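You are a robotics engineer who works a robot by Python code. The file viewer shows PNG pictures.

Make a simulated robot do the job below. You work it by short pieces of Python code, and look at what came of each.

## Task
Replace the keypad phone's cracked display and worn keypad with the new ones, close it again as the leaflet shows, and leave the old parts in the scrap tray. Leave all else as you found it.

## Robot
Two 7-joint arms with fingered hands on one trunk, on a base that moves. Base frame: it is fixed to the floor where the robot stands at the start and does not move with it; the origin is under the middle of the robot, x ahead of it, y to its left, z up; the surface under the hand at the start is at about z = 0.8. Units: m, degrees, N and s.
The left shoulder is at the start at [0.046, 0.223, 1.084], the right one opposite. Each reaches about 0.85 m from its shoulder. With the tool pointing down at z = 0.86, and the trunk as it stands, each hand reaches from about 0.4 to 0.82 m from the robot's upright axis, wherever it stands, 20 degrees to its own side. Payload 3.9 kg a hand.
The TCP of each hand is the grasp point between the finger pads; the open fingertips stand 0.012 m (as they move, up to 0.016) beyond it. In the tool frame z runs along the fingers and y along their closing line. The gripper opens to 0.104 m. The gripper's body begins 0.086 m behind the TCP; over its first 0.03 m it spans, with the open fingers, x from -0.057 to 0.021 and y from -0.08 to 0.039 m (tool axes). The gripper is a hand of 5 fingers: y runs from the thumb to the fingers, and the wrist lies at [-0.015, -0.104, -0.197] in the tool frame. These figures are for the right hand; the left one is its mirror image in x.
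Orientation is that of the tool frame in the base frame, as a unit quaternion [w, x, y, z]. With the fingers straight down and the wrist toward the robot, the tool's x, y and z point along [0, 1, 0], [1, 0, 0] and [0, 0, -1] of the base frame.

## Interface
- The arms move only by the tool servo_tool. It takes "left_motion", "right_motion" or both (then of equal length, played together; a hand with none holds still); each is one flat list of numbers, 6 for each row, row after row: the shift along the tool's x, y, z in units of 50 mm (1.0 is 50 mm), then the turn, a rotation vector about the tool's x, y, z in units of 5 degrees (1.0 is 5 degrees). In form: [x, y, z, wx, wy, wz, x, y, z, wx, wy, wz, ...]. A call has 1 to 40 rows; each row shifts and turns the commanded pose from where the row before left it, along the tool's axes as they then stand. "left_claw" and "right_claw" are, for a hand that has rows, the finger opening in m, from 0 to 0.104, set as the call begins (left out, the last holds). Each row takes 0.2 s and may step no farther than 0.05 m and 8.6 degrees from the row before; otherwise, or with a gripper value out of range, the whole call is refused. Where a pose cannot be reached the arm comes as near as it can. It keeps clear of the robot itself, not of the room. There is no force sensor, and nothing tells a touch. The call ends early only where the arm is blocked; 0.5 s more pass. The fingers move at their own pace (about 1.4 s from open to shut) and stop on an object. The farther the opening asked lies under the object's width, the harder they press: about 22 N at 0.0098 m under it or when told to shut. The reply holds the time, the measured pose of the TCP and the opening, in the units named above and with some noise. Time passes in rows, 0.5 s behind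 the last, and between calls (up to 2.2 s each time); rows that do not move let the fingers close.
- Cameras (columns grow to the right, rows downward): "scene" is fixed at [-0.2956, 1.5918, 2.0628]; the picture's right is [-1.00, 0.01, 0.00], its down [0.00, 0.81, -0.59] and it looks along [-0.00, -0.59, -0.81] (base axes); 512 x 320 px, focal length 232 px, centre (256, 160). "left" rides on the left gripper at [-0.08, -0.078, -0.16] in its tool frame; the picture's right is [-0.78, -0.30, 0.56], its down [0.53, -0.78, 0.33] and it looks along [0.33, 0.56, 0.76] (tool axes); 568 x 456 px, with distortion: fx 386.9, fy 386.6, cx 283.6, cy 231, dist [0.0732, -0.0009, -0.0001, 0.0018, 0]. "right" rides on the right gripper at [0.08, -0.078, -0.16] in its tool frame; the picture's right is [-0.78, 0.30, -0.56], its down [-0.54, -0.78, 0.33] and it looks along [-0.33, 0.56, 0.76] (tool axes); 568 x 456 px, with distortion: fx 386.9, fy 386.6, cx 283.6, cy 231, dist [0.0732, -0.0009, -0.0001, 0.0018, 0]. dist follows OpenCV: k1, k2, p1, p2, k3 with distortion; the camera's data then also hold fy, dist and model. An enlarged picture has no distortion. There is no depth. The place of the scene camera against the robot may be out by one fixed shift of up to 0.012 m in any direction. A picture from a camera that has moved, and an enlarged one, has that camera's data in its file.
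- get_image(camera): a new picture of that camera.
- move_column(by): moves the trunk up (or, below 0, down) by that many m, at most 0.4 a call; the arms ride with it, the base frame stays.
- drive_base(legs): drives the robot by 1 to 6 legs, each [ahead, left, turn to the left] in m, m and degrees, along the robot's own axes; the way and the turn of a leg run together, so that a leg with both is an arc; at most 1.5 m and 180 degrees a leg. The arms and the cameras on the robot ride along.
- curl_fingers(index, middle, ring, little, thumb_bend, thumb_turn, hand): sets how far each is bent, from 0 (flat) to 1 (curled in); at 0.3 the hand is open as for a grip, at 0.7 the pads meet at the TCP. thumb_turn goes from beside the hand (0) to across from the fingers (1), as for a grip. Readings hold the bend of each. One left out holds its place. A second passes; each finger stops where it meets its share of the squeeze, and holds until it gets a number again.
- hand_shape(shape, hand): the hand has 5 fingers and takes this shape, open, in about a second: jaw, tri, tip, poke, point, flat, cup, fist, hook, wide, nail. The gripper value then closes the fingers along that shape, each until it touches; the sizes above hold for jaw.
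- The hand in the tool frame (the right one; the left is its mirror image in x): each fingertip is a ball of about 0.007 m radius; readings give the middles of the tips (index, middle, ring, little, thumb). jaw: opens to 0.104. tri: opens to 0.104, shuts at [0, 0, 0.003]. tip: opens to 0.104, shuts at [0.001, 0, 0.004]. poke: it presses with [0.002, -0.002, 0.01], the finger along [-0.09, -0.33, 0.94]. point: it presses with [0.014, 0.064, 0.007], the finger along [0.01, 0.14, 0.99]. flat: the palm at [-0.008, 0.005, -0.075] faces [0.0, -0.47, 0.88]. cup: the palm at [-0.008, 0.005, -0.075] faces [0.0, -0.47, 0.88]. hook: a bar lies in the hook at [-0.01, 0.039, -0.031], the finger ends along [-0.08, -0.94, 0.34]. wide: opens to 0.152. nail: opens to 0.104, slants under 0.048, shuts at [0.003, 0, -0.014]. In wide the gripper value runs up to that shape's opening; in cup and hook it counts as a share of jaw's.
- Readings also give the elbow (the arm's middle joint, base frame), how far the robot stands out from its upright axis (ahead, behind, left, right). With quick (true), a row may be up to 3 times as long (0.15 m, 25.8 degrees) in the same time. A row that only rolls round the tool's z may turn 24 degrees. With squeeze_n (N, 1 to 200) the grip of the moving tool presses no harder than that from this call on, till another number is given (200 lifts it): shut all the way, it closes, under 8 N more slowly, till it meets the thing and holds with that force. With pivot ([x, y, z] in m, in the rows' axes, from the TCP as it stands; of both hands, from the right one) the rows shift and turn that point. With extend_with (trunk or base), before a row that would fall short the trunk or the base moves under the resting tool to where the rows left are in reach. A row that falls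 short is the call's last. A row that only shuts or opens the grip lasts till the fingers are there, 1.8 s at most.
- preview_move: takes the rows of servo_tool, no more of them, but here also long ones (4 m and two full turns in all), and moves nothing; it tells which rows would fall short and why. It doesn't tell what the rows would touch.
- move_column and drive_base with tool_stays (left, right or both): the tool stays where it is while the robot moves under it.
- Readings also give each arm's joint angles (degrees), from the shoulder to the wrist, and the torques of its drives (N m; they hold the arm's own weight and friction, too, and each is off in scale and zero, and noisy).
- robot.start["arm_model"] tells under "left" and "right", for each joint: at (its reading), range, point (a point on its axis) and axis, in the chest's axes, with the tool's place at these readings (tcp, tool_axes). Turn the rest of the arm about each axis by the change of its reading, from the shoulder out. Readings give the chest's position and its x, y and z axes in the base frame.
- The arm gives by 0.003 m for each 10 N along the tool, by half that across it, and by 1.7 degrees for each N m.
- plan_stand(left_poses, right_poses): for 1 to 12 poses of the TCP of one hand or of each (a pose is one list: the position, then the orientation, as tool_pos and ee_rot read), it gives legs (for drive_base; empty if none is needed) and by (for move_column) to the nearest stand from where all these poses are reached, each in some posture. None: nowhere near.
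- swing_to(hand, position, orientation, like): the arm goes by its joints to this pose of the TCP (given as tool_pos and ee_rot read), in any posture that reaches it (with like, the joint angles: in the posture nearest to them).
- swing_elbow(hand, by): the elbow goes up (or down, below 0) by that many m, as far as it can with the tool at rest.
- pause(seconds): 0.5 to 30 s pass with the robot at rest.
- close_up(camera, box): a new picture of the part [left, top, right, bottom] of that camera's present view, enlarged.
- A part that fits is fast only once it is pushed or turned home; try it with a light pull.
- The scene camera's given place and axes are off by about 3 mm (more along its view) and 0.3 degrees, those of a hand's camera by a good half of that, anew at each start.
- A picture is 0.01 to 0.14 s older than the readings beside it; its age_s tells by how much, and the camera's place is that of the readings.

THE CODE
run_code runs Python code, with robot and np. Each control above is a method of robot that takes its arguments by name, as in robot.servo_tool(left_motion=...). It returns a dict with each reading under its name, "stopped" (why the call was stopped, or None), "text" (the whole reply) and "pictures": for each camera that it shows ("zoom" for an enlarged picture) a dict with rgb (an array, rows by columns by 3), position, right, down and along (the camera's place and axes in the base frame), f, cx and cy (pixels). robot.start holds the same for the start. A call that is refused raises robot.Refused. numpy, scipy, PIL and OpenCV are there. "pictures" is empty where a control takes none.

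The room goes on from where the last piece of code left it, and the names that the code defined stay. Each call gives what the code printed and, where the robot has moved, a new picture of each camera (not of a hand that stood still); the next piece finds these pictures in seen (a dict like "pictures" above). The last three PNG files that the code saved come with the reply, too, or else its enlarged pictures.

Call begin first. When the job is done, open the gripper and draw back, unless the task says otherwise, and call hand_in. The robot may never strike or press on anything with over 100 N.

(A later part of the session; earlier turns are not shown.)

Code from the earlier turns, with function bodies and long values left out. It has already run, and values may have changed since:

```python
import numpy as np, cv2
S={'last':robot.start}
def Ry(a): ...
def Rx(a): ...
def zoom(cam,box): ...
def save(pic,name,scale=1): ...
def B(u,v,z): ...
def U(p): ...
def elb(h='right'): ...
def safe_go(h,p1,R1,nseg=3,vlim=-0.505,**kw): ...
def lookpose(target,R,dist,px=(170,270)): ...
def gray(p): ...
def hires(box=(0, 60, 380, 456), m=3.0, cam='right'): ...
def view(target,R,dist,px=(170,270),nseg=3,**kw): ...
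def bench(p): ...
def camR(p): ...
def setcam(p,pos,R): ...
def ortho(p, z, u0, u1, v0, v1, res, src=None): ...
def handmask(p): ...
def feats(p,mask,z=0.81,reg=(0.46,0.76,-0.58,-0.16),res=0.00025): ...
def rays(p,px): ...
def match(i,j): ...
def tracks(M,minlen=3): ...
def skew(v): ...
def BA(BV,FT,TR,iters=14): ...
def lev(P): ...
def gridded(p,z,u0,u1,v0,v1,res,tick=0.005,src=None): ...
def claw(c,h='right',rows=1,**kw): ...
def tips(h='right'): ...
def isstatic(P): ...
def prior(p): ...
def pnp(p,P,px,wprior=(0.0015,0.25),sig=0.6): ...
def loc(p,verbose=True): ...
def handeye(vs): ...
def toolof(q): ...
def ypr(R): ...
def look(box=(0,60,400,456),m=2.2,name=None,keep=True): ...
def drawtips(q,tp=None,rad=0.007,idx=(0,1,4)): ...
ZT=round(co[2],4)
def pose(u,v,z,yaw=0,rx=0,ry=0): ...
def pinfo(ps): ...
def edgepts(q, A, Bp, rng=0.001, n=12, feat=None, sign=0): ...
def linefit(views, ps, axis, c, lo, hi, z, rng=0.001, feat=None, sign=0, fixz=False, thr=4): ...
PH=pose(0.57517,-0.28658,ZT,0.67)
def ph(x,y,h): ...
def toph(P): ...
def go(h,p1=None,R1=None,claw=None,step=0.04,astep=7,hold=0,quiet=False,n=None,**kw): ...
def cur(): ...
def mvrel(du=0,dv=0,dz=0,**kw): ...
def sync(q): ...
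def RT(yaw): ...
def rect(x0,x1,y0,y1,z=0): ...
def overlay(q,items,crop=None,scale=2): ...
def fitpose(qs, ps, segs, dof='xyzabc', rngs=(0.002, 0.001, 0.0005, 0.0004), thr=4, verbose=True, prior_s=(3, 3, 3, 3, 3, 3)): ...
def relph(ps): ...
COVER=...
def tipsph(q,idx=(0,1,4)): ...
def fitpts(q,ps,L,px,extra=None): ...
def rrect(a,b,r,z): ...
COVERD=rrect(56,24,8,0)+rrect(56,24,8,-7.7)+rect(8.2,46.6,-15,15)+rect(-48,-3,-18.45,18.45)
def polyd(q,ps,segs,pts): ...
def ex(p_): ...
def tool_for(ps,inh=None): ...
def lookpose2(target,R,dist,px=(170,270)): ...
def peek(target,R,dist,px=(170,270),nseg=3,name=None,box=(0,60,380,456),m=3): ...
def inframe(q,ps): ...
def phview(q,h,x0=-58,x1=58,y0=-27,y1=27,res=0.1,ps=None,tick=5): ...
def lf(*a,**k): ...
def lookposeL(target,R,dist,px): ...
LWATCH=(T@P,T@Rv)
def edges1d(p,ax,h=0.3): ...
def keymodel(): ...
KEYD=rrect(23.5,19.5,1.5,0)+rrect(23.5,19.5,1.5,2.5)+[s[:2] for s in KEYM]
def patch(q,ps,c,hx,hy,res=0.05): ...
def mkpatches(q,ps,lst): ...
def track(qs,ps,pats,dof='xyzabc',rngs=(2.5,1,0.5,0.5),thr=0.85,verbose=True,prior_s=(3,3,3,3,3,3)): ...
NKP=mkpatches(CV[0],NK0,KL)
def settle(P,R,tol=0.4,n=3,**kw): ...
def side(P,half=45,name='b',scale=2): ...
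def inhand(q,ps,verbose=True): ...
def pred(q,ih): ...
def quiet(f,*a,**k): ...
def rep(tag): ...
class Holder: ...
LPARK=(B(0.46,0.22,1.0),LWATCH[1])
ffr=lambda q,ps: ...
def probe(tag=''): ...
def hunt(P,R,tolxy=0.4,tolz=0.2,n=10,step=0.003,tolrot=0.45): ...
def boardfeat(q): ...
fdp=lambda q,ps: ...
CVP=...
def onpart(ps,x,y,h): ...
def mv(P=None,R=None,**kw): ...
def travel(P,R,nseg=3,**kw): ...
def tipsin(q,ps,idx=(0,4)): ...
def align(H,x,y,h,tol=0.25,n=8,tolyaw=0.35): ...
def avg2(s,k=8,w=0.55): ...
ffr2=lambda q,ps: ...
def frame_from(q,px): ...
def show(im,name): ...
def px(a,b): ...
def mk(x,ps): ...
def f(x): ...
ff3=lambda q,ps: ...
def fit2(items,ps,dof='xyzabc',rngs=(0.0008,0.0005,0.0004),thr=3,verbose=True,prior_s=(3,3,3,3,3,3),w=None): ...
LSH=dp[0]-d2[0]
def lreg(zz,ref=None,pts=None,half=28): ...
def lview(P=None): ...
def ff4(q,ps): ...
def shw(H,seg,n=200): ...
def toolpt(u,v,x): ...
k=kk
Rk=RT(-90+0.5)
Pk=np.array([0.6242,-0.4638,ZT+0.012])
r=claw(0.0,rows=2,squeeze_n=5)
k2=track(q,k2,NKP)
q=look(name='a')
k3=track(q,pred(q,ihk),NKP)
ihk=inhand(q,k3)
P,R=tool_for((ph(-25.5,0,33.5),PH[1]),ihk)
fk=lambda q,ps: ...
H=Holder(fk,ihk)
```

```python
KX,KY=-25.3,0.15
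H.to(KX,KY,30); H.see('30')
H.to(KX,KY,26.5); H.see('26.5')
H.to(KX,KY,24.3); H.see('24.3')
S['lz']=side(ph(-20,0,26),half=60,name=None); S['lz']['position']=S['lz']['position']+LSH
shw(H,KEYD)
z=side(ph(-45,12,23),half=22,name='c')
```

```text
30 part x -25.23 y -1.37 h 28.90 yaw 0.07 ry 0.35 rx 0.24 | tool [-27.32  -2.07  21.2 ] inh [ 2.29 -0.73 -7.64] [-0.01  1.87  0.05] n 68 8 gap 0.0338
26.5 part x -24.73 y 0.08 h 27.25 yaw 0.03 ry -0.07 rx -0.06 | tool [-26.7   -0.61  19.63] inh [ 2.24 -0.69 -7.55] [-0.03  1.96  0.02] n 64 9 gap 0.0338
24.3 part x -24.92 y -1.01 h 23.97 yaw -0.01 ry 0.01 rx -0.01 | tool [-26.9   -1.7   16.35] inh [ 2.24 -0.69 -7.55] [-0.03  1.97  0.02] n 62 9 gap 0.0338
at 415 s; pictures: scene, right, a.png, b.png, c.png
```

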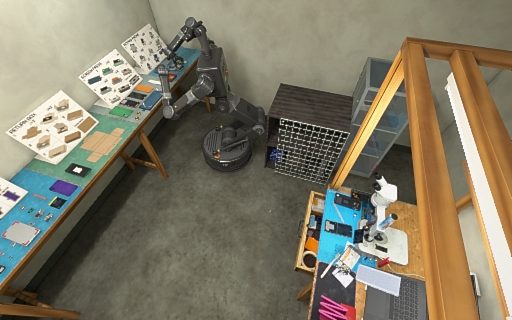

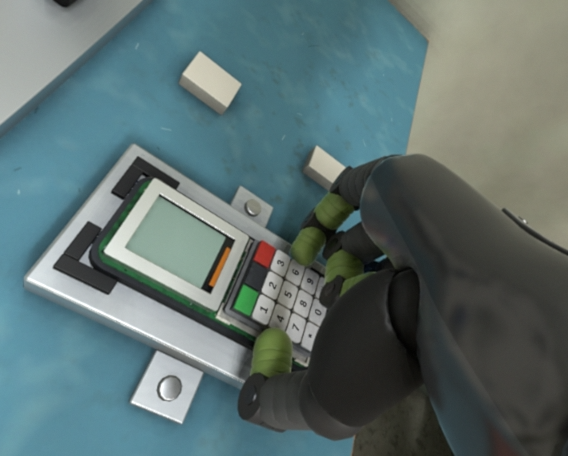

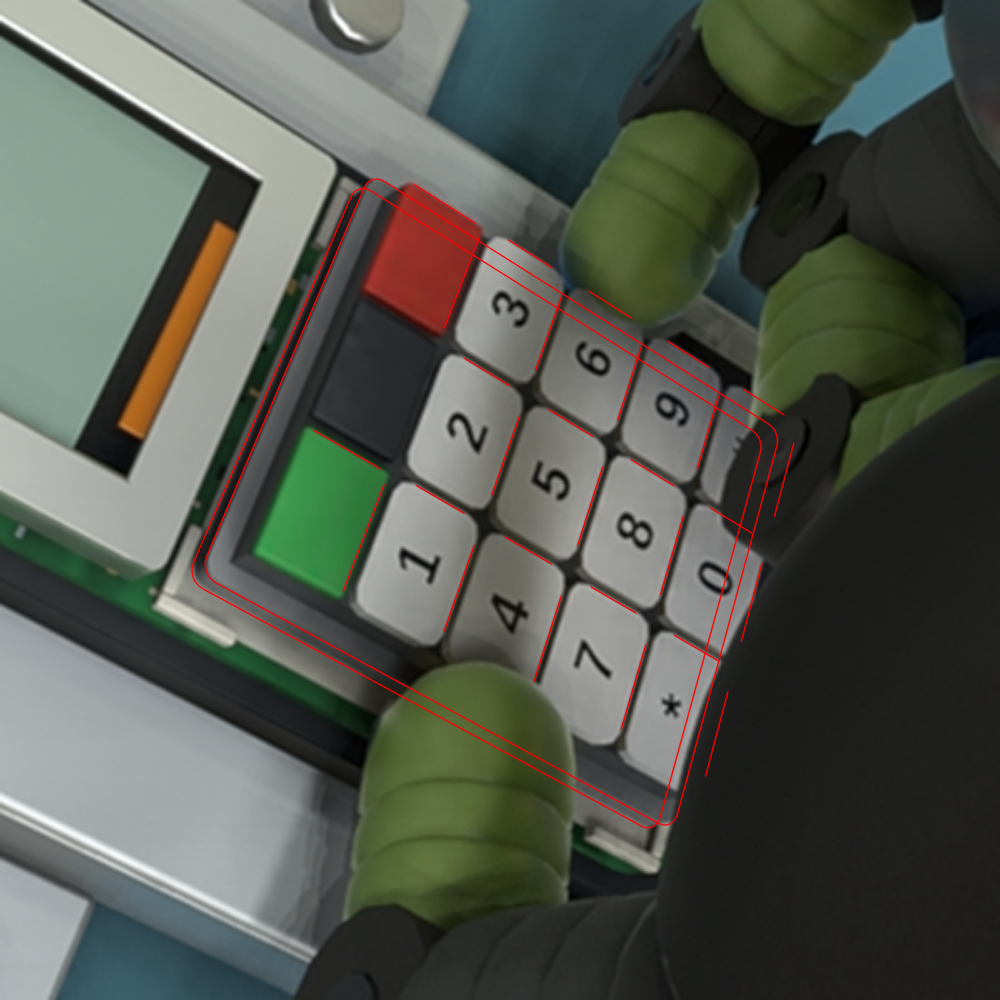

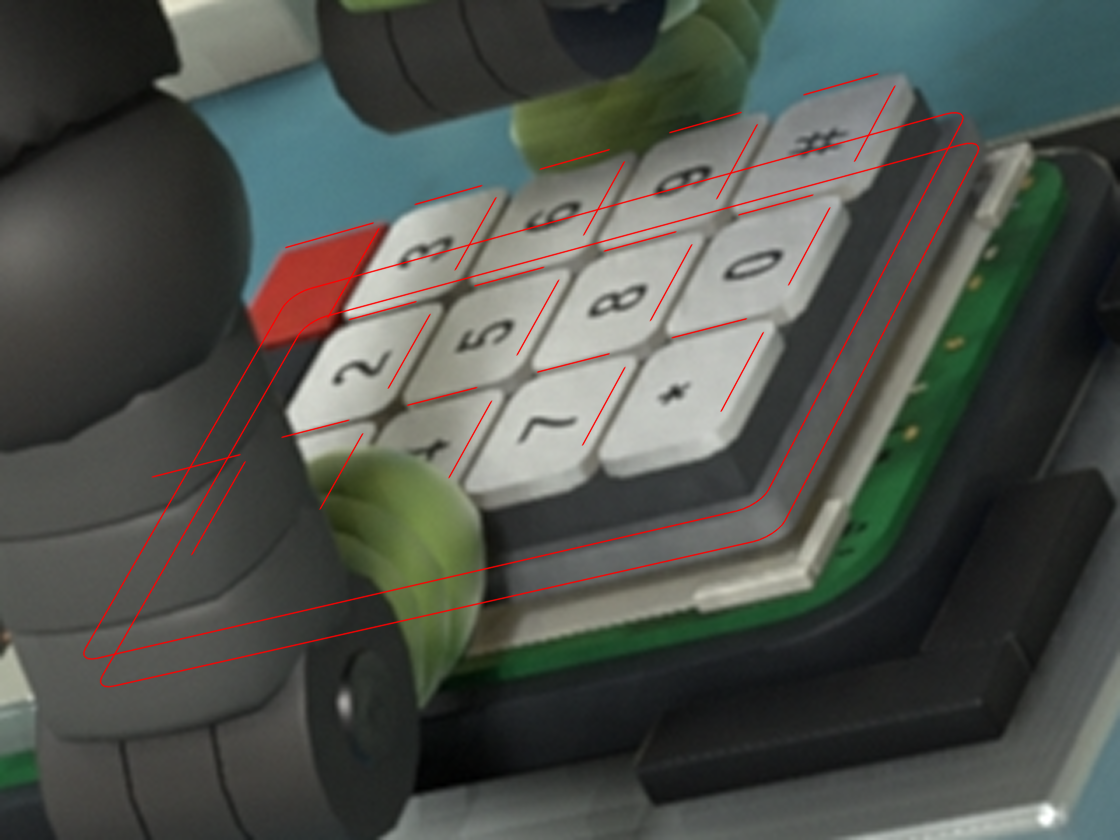

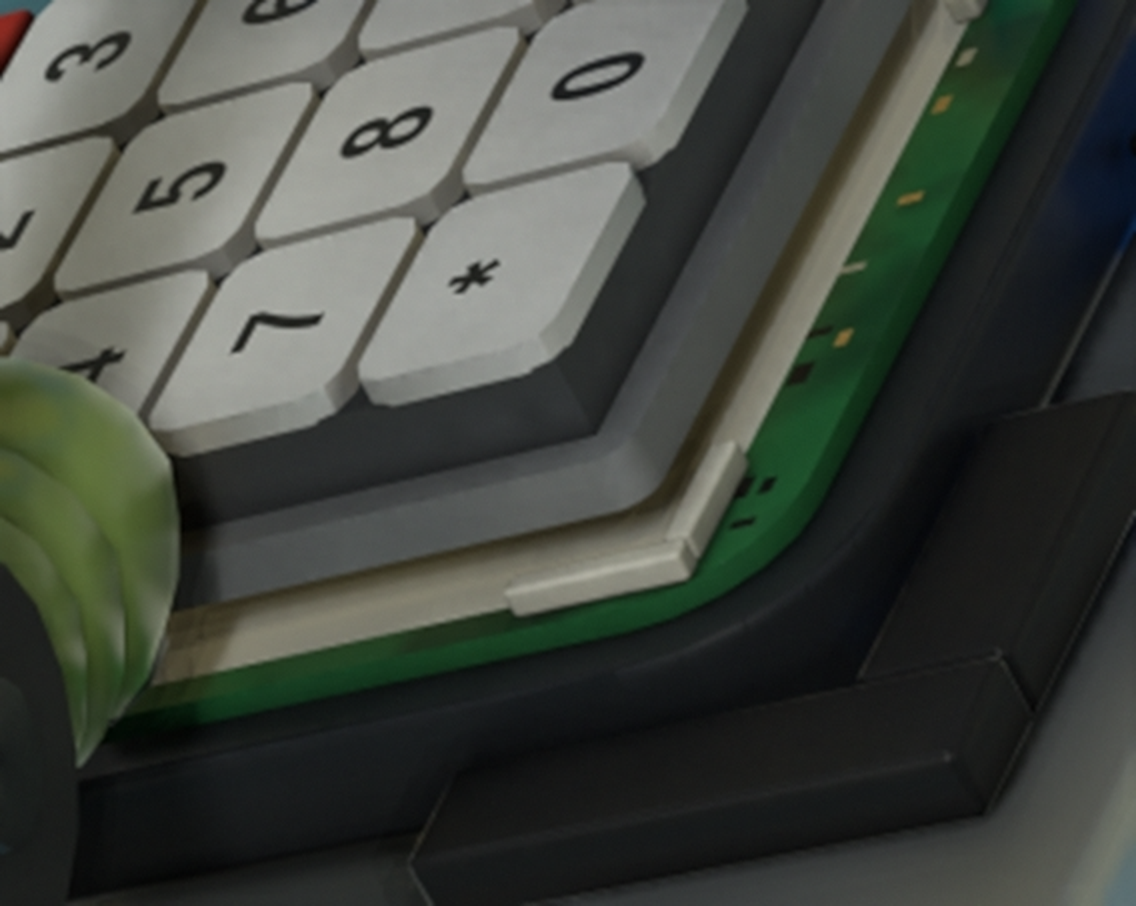

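```python
for i in range(6):
    H.to(KX,KY,23.9,step=0.002); H.see('h%d'%i); print('    off',(H.offs[-1][0]*1000).round(2))
    if abs(H.p[0]-KX)<0.25 and abs(H.p[1]-KY)<0.25 and abs(H.e[0])<0.3: break
```

```text
h0 part x -25.77 y 0.30 h 23.44 yaw 0.08 ry -0.14 rx -0.02 | tool [-27.74  -0.39  15.81] inh [ 2.24 -0.69 -7.55] [-0.02  1.97  0.01] n 72 9 gap 0.0338
    off [-1.02 -0.86  1.91]
h1 part x -24.66 y -0.17 h 23.87 yaw -0.00 ry -0.05 rx -0.03 | tool [-26.64  -0.86  16.24] inh [ 2.25 -0.69 -7.56] [-0.03  1.97  0.02] n 65 9 gap 0.0338
    off [-0.3  -1.03  2.07]
h2 part x -24.67 y -0.08 h 23.88 yaw 0.03 ry -0.11 rx -0.05 | tool [-26.64  -0.77  16.26] inh [ 2.24 -0.69 -7.55] [-0.03  1.97  0.02] n 65 9 gap 0.0338
    off [ 0.14 -1.07  2.15]
h3 part x -24.71 y -0.11 h 23.89 yaw 0.06 ry -0.08 rx -0.05 | tool [-26.68  -0.8   16.27] inh [ 2.24 -0.69 -7.55] [-0.03  1.97  0.02] n 73 9 gap 0.0338
    off [ 0.39 -1.16  2.19]
h4 part x -25.94 y -0.30 h 23.42 yaw 0.05 ry -0.01 rx -0.00 | tool [-27.92  -0.98  15.8 ] inh [ 2.24 -0.69 -7.55] [-0.03  1.97  0.02] n 63 9 gap 0.0338
    off [-0.65 -1.43  1.74]
h5 part x -25.11 y 0.02 h 23.70 yaw 0.05 ry -0.14 rx -0.06 | tool [-27.08  -0.67  16.07] inh [ 2.24 -0.69 -7.55] [-0.03  1.98  0.02] n 71 9 gap 0.0338
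    off [-0.35 -1.38  1.71]
at 418 s; pictures: scene, 1878_zoom.png, 1879_zoom.png, 1880_zoom.png
```

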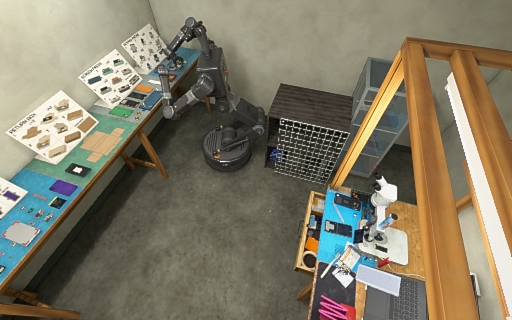

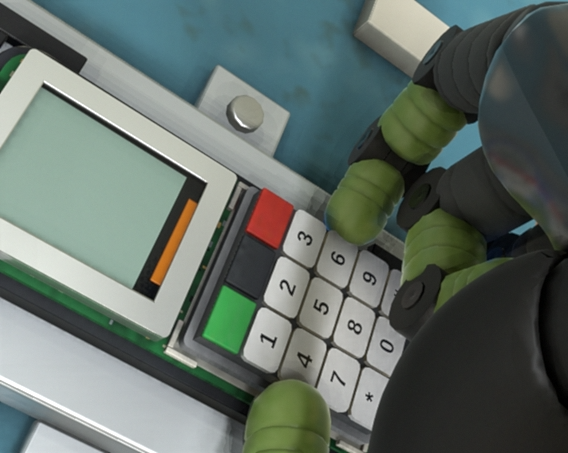

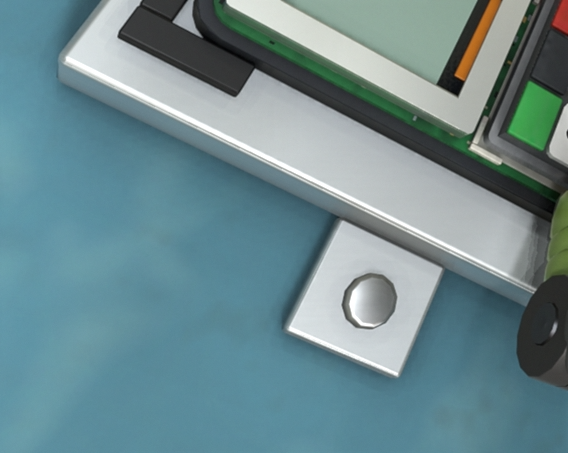

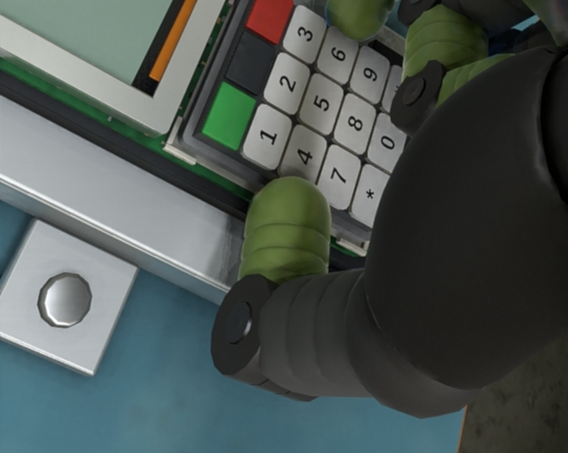

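```python
H.to(KX,KY,21.8,step=0.0007); H.see('seat')
S['lz']=side(ph(-20,0,26),half=60,name=None); S['lz']['position']=S['lz']['position']+LSH
shw(H,KEYD)
z=side(ph(-45,12,23),half=22,name='c')
```

```text
seat part x -25.60 y 1.01 h 22.49 yaw 0.04 ry -0.32 rx 0.58 | tool [-27.57   0.5   14.73] inh [ 2.25 -0.52 -7.69] [ 0.55  1.72 -0.04] n 74 9 gap 0.034
at 418 s; pictures: scene, a.png, b.png, c.png
```

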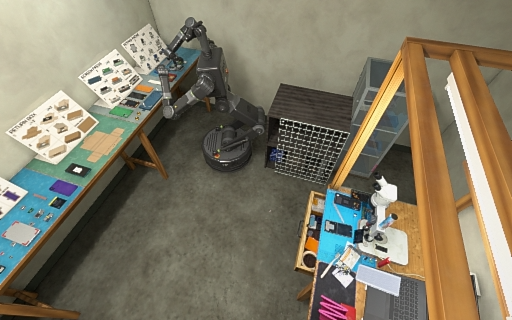

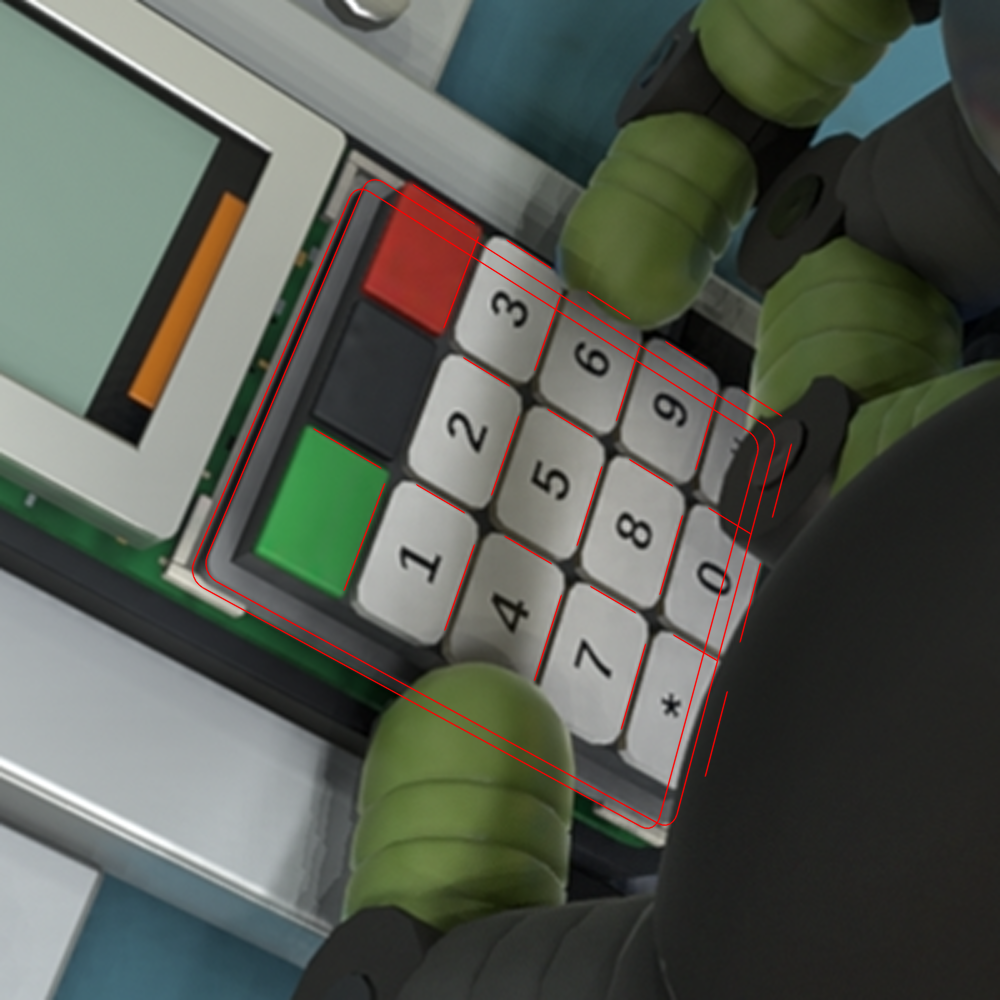

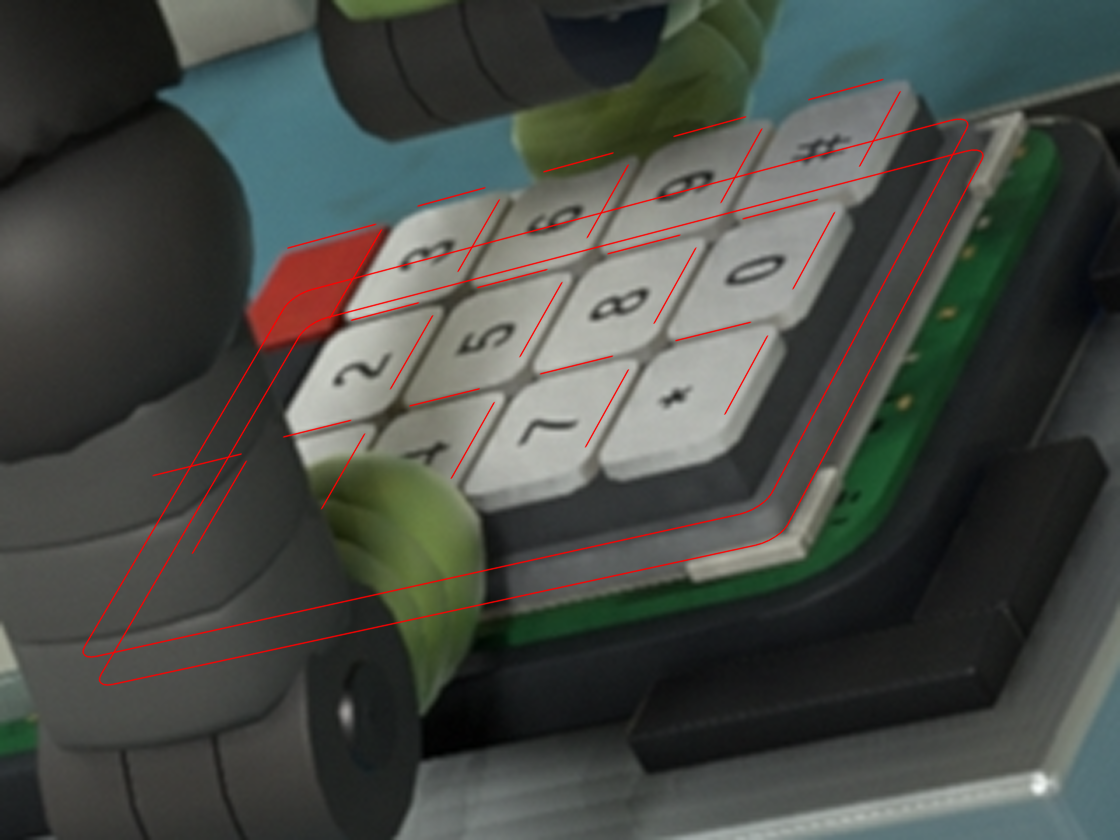

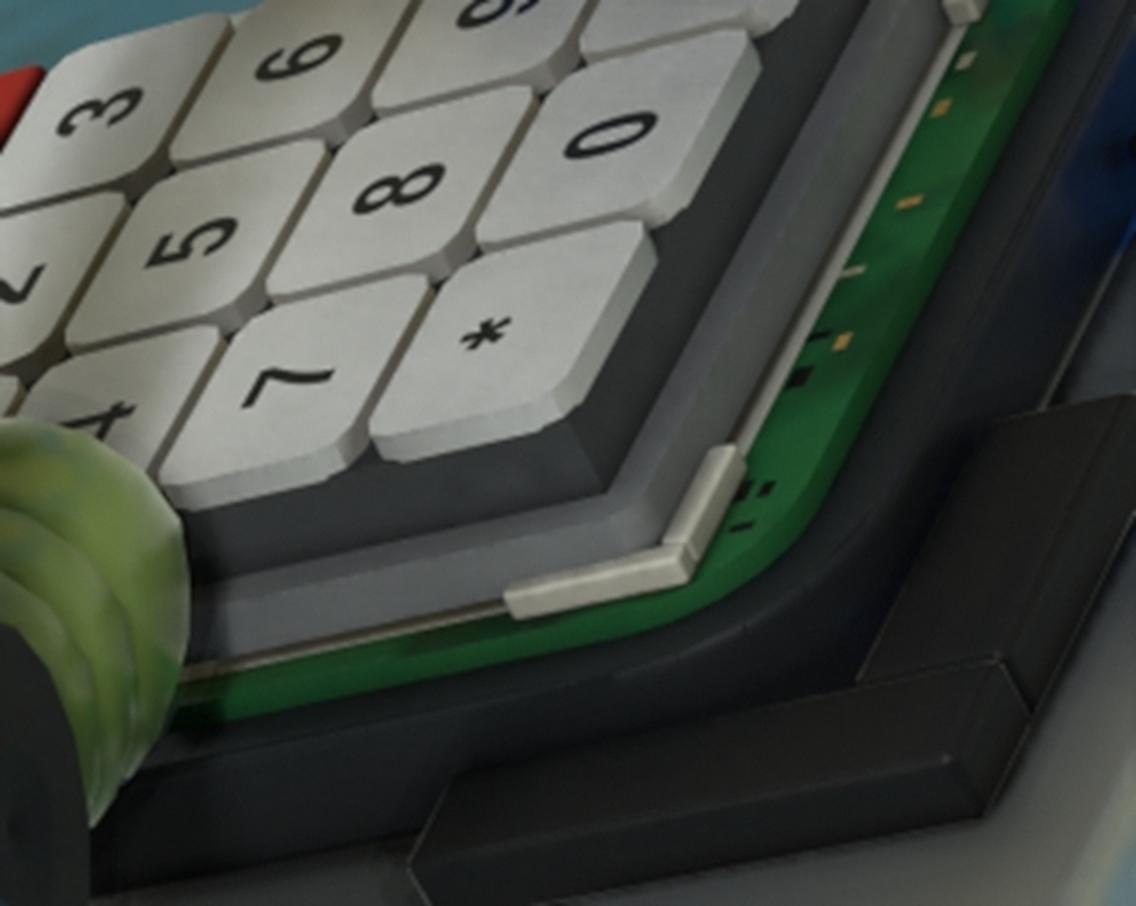

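```python
mvrel(du=0.1,dv=-0.7,dz=-0.7,step=0.0006,hold=1); H.see('seat')
z=side(ph(-45,12,23),half=22,name='c')
```

```text
seat part x -25.33 y 0.15 h 21.83 yaw -0.03 ry -0.25 rx 0.05 | tool [-27.31  -0.47  13.93] inh [ 2.25 -0.62 -7.82] [ 0.02  1.76 -0.06] n 65 9 gap 0.0335
at 419 s; pictures: scene, c.png
```

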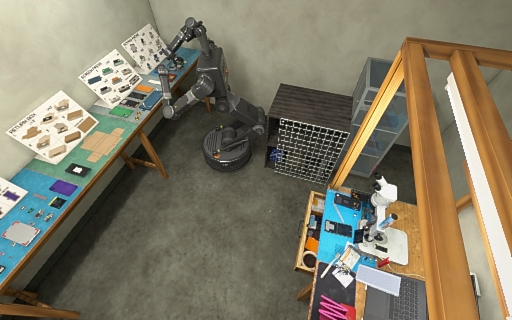

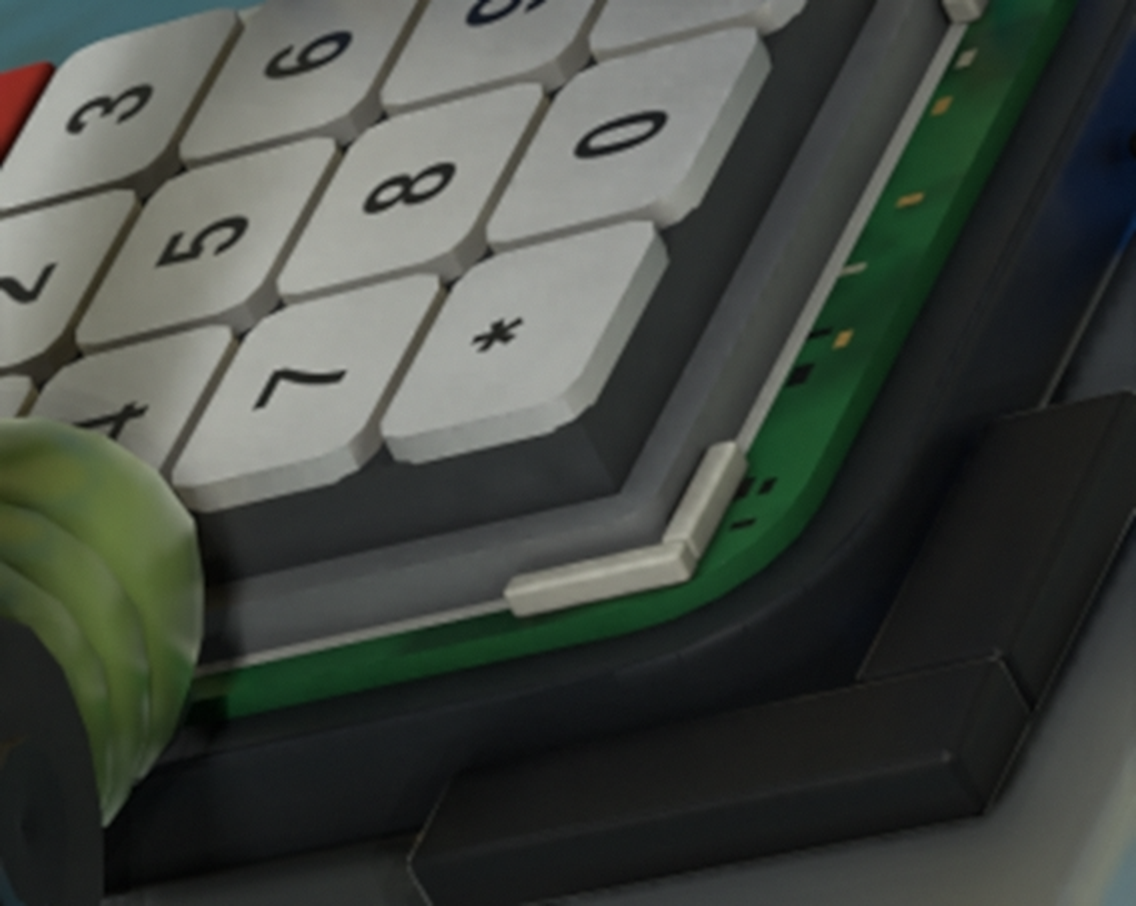

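```python
r=claw(0.045,rows=3); print(r['right_finger_gap'])
H.see('released'); KS=H.ps
mvrel(dz=14,step=0.004); mvrel(dz=30,step=0.015,hold=1)
q=look(name='a'); sync(q); k=track(q,KS,NKP); relph(k)
z=side(ph(0,0,24),half=85,name='b')
```

```text
0.0452
released part x -25.32 y 0.05 h 22.02 yaw 0.00 ry -0.32 rx 0.07 | tool [-27.27  -0.88  13.44] inh [ 2.27 -0.93 -8.51] [ 0.04  1.76 -0.05] n 59 9 gap 0.0452
loc: 108/129 inliers, med 0.43 px, corr [ 0.   -0.14  0.73 -0.04 -0.04 -0.06]
tool by vision [ 547.92 -287.83  857.54] [-8.928e+01  2.010e+00  4.000e-02] | read [ 548.4 -287.2  857.5] [-89.34   2.07   0.12] | cmd [ 548.3 -286.9  856.5] [-89.35   1.81   0.23]
track u 549.89 v -286.88 h 22.03 yaw 0.65 ry -0.25 rx 0.07 | n 11 rms 0.04 sd [0.08 0.08 0.18 0.14 0.13 0.04]
   in phone frame: x -25.28 y -0.00 h 22.03 yaw -0.02 ry -0.25 rx 0.07
at 423 s; pictures: scene, right, a.png, b.png
```

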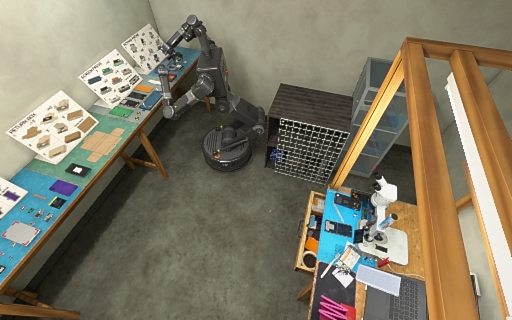

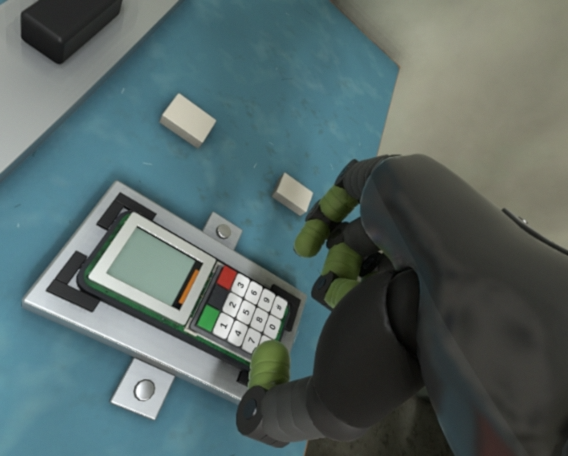

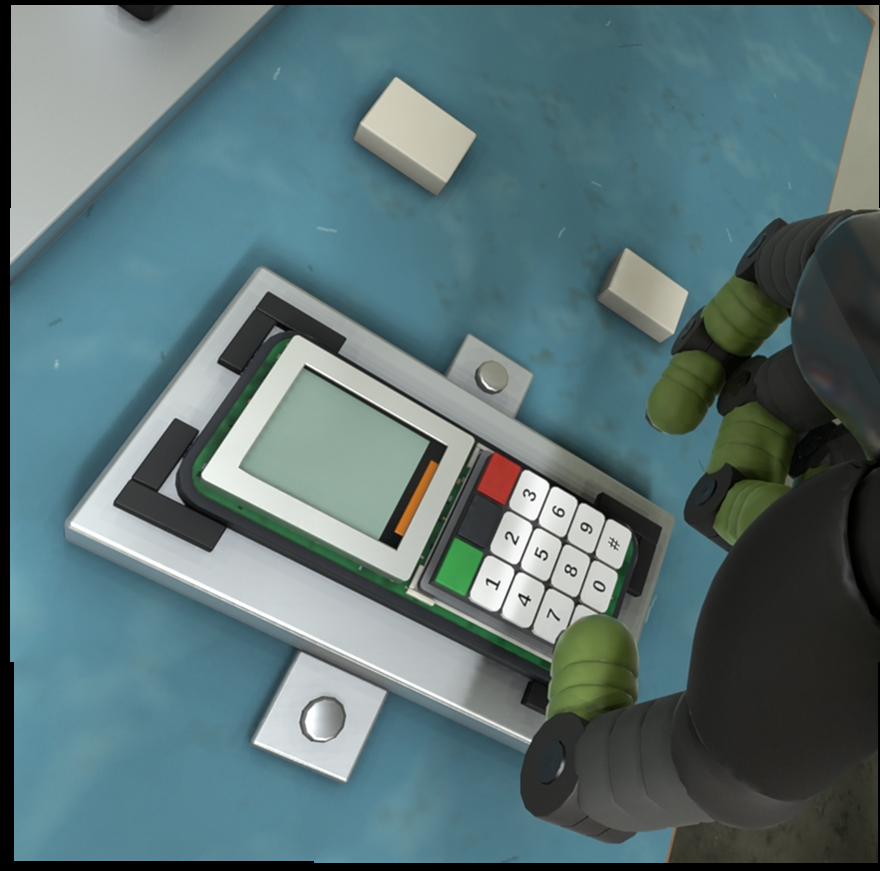

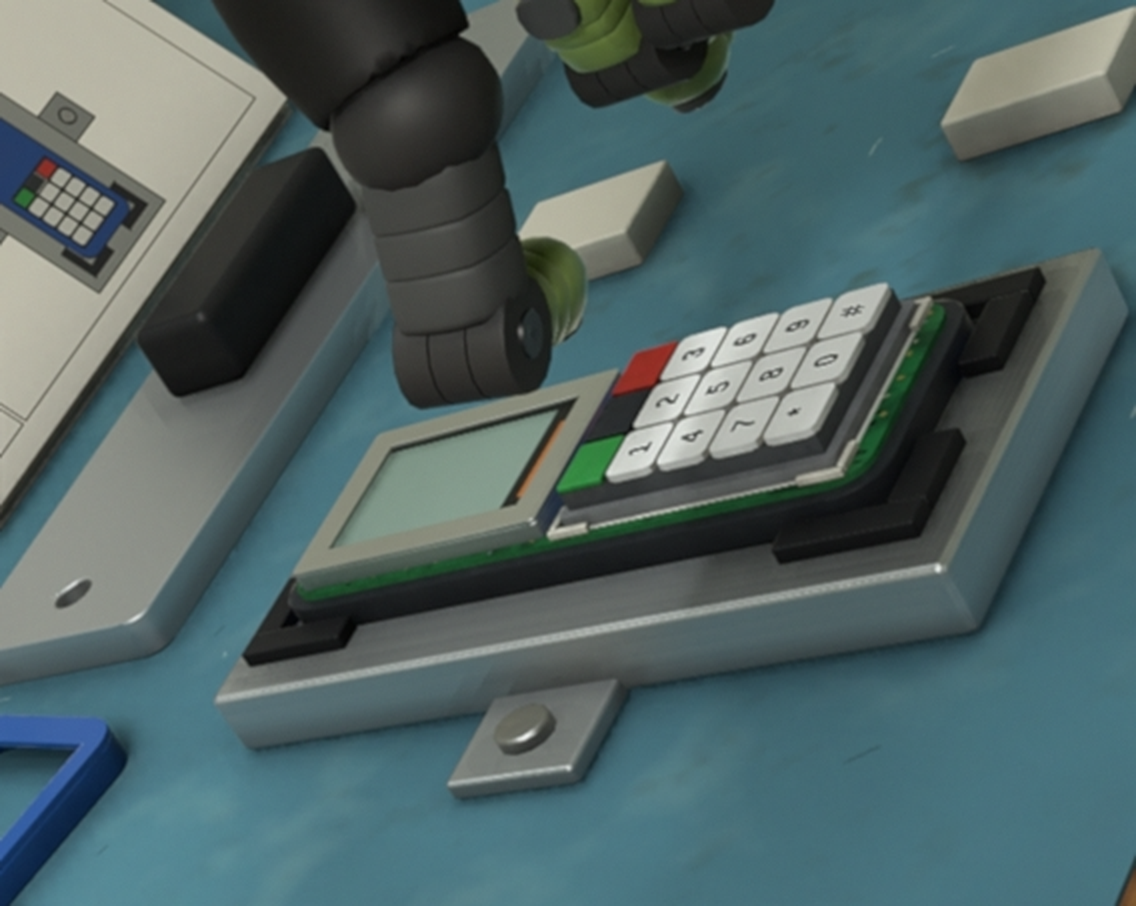

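```python
print(pinfo(CVP)); print(COVER); print(U(LPARK[0]),U(LWATCH[0]))
mv(ph(-10,0,95),RT(-89.33),step=0.02)
S['last']=robot.hand_shape(shape='tri',hand='right')
go('left',*LPARK,step=0.03,quiet=True)
Rc=RT(-90+77.8)
travel(np.array([0.7075,-0.2056,ZT+0.075]),Rc,nseg=4,step=0.03,claw=0.06)
S['last']=robot.pause(seconds=0.5)
q=look(name='a'); sync(q)
c=fitpose(q,CVP,COVER); 
show(overlay(q,[(c,COVERD,(255,255,0))],scale=1),'a')
```

```text
u 707.46 v -205.64 h 7.70 yaw 77.82 ry 0.00 rx 0.00
[((-45, -24, 0), (-16, -24, 0), [-0.7, 0, 0.7]), ((18, -24, 0), (46, -24, 0), [-0.7, 0, 0.7]), ((56, -14, 0), (56, 14, 0), [-0.7, 0, 0.7]), ((46.6, -14, 0), (46.6, 14, 0), [-0.7, 0, 0.7]), ((8.2, -14, 0), (8.2, 14, 0), [-0.7, 0, 0.7]), ((9, 15, 0), (46, 15, 0), [-0.7, 0, 0.7]), ((9, -15, 0), (46, -15, 0), [-0.7, 0, 0.7]), ((-3, -18, 0), (-3, 18, 0), [-0.7, 0, 0.7]), ((-25, -18.45, 0), (-4, -18.45, 0), [-0.7, 0, 0.7]), ((-18, 18.45, 0), (-4, 18.45, 0), [-0.7, 0, 0.7]), ((12, 24, -7.7), (46, 24, -7.7), [-0.7, 0, 0.7])]
[0.46 0.22 1.  ] [0.46648055 0.02400926 0.94900006]
elbow [ 0.374 -0.371  1.18 ] joints [-51.7, 128.5, 40.2, 86.2, 73.7, -50.6, 73.5]
loc: 19/25 inliers, med 0.65 px, corr [ 0.23 -0.47  0.17 -0.09 -0.09 -0.14]
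tool by vision [ 708.56 -206.52  877.34] [-12.44   0.12   0.35] | read [ 708.7 -206.6  877.5] [-12.48   0.14   0.49] | cmd [ 707.9 -204.7  874.8] [-12.27  -0.2    0.19]
fit u 707.27 v -204.86 h 8.56 yaw 77.66 ry 0.65 rx 0.28 | n 228 in 208 med 0.22 sd [0.04 0.04 0.13 0.21 0.13 0.08]
at 432 s; pictures: scene, right, left, a.png
```

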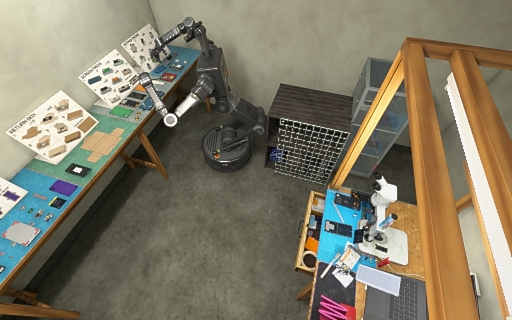

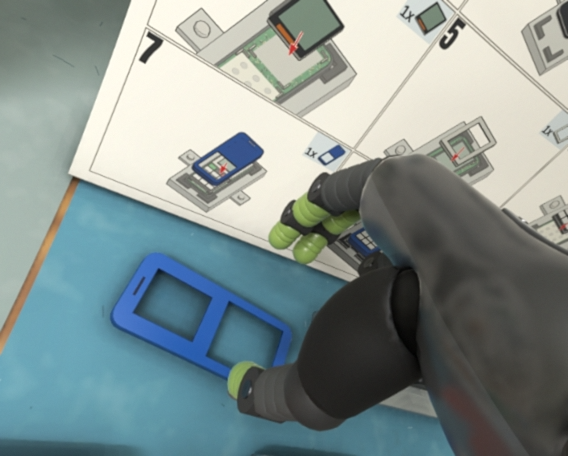

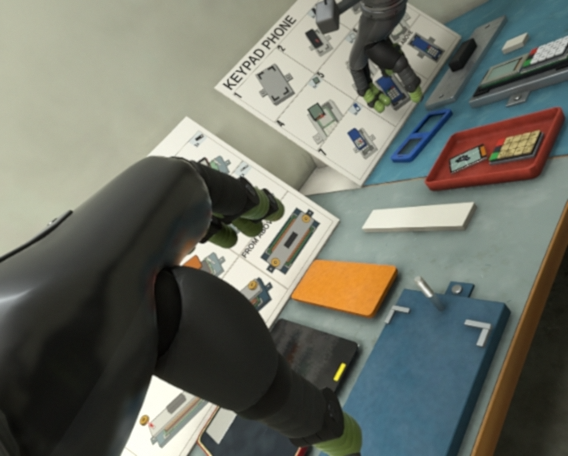

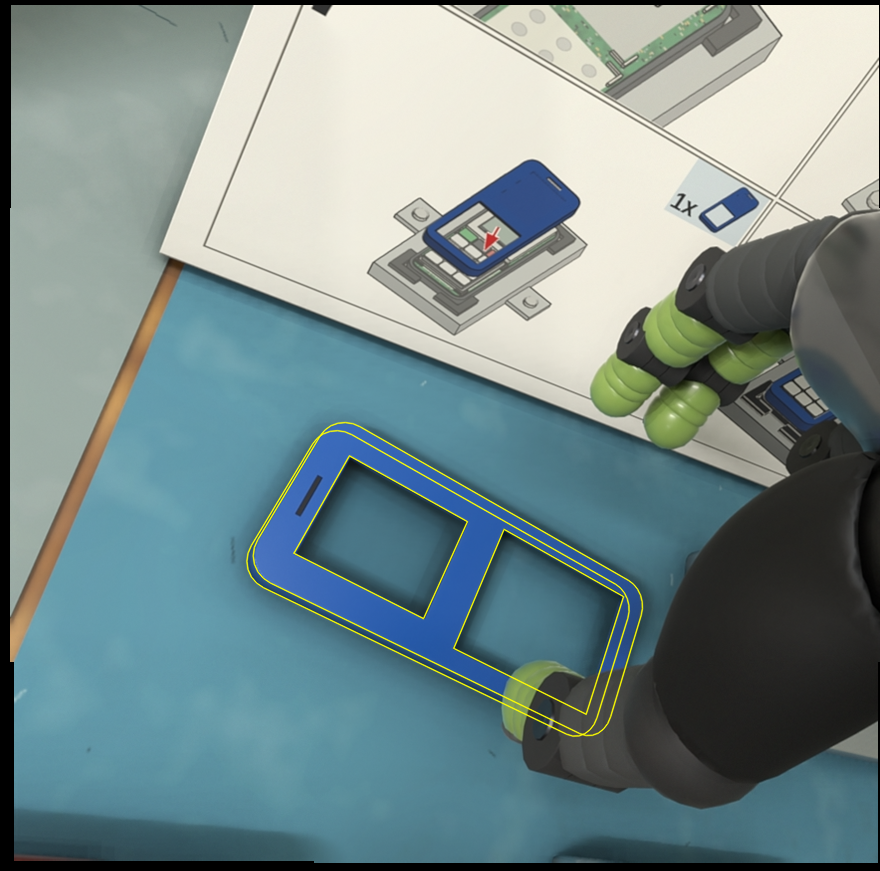

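```python
fcv=lambda q,ps,**kw: fitpose(q,ps,COVER,rngs=(0.0015,0.0007,0.0004,0.0003),**kw)
c0=fcv(q,CVP,dof='xyc')
Rc=c0[1]@Rx(-0.7)@RT(-90)
def ctool(x,y,h): p=c0[0]+c0[1]@np.array([x,y,0])/1000; p[2]=ZT+h/1000; return p
mv(ctool(2,-0.5,28),Rc,step=0.015,hold=1,claw=0.056); q=quiet(look); sync(q); c0=fcv(q,c0,dof='xyc'); print(tipsin(q,c0,(0,1,4)),q['n'])
Rc=c0[1]@Rx(-0.7)@RT(-90)
mv(ctool(2,-0.5,14.5),Rc,step=0.004,hold=1); q=quiet(look); sync(q); c0=fcv(q,c0,dof='xyc'); c1=fcv(q,c0); print(tipsin(q,c0,(0,1,4)),q['n'],(toolof(q)[0][2]-ZT)*1000)
show(overlay(q,[(c1,COVERD,(255,255,0))],scale=1),'a')
z=side(c0[0],half=50)
```

```text
fit u 707.50 v -205.28 h 7.70 yaw 77.95 ry 0.00 rx 0.00 | n 202 in 200 med 0.22 sd [0.01 0.02 0.03]
fit u 707.59 v -205.28 h 7.70 yaw 77.89 ry 0.00 rx 0.00 | n 217 in 195 med 0.27 sd [0.02 0.02 0.04]
[[10.6, -32.3, 16.6], [-7.0, -33.6, 16.1], [1.8, 36.9, 16.1]] 7
fit u 707.51 v -205.29 h 7.70 yaw 77.84 ry 0.00 rx 0.00 | n 215 in 169 med 0.23 sd [0.02 0.02 0.04]
fit u 707.50 v -205.29 h 7.69 yaw 77.86 ry -0.07 rx -0.15 | n 217 in 173 med 0.19 sd [0.05 0.06 0.11 0.12 0.09 0.06]
[[11.9, -34.4, 3.9], [-5.7, -35.6, 3.2], [3.7, 34.9, 2.8]] 12 14.698639949549896
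at 435 s; pictures: scene, right, a.png, b.png
```

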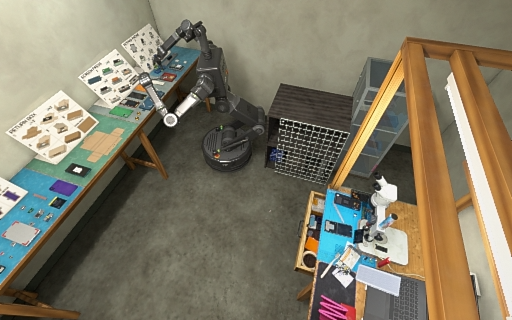

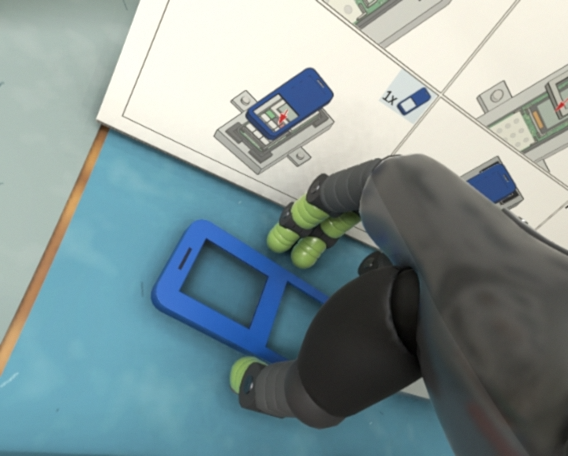

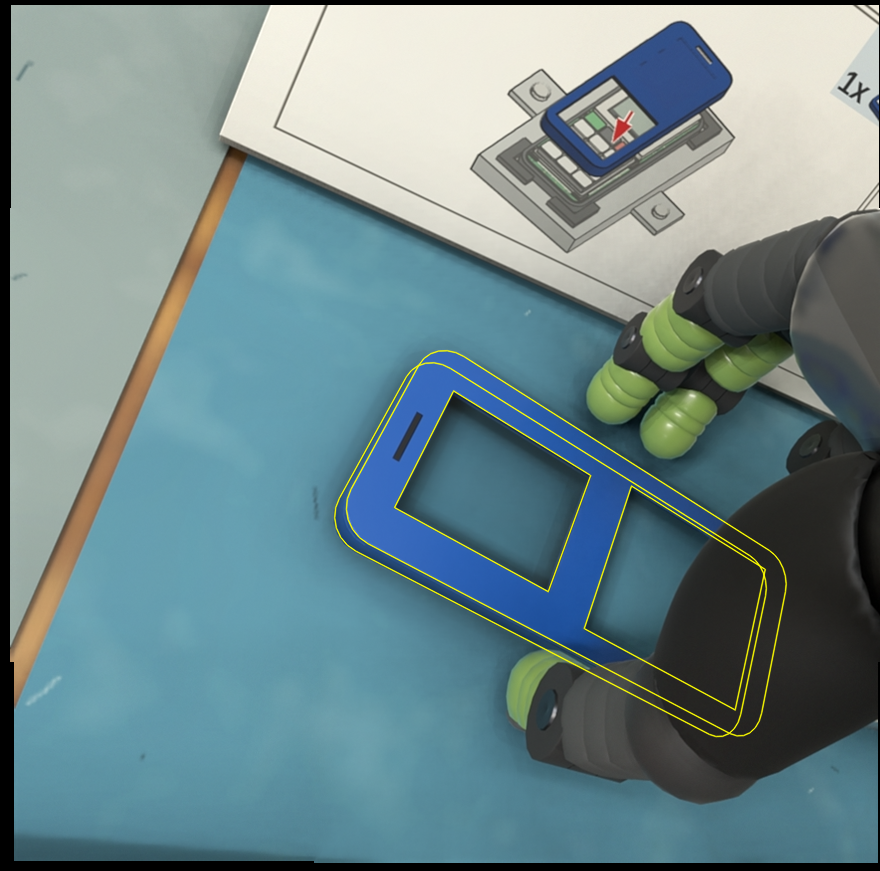

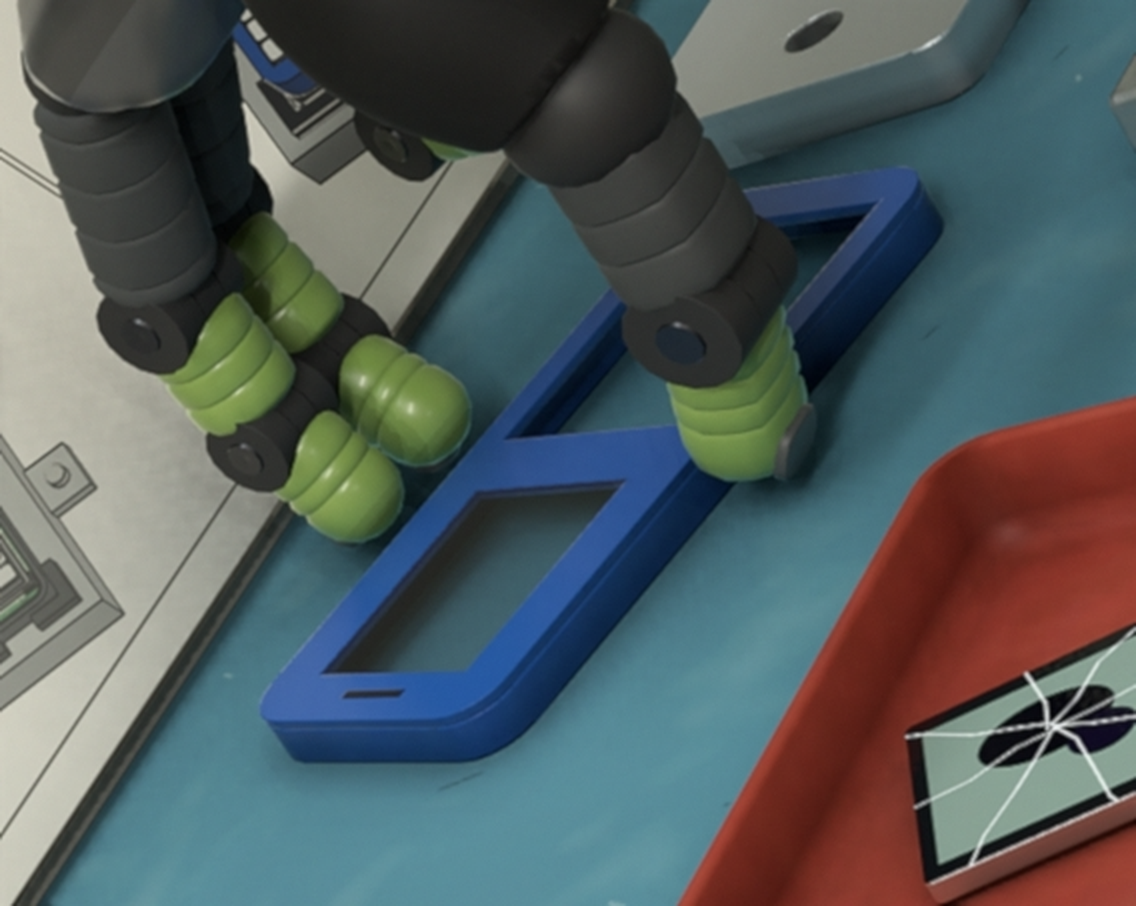

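```python
Rc=c0[1]@Rx(-0.1)@RT(-90)
mv(ctool(3,-0.5,11.1),Rc,step=0.001,hold=1); q=quiet(look); print(tipsin(q,c0,(0,1,4)),q['n'],(toolof(q)[0][2]-ZT)*1000,S['last']['right_joint torques'])
r=claw(0.0,rows=1,squeeze_n=5); print(r['right_finger_gap'],r['clock'])
r=claw(0.0,rows=2,squeeze_n=5); print(r['right_finger_gap'],r['clock'])
q=quiet(look); c1=fitpose(q,c0,COVER,rngs=(0.003,0.0015,0.0007,0.0004,0.0003)); ihc=inhand(q,c1); print(tipsin(q,c1,(0,1,4)),(toolof(q)[0][2]-ZT)*1000)
show(overlay(q,[(c1,COVERD,(255,255,0))],scale=1),'a')
z=side(c0[0],half=35)
```

```text
[[11.4, -34.2, 0.3], [-6.2, -35.6, -0.4], [2.7, 35.0, -0.3]] 7 11.366389968951562 [12.79, 4.66, 7.78, -2.48, -0.43, 0.06, 0.08]
0.0445 437.2
0.0438 437.8
fit u 707.33 v -205.03 h 7.96 yaw 78.14 ry -0.04 rx -1.12 | n 210 in 163 med 0.18 sd [0.04 0.06 0.11 0.12 0.09 0.06]
   in hand [-2.51 -0.81  3.66] [-0.69  0.07  0.11] gap 0.0438
[[11.3, -28.0, -0.5], [-7.3, -29.9, -0.7], [3.0, 30.2, -0.1]] 11.63309577950422
at 438 s; pictures: scene, right, a.png, b.png
```

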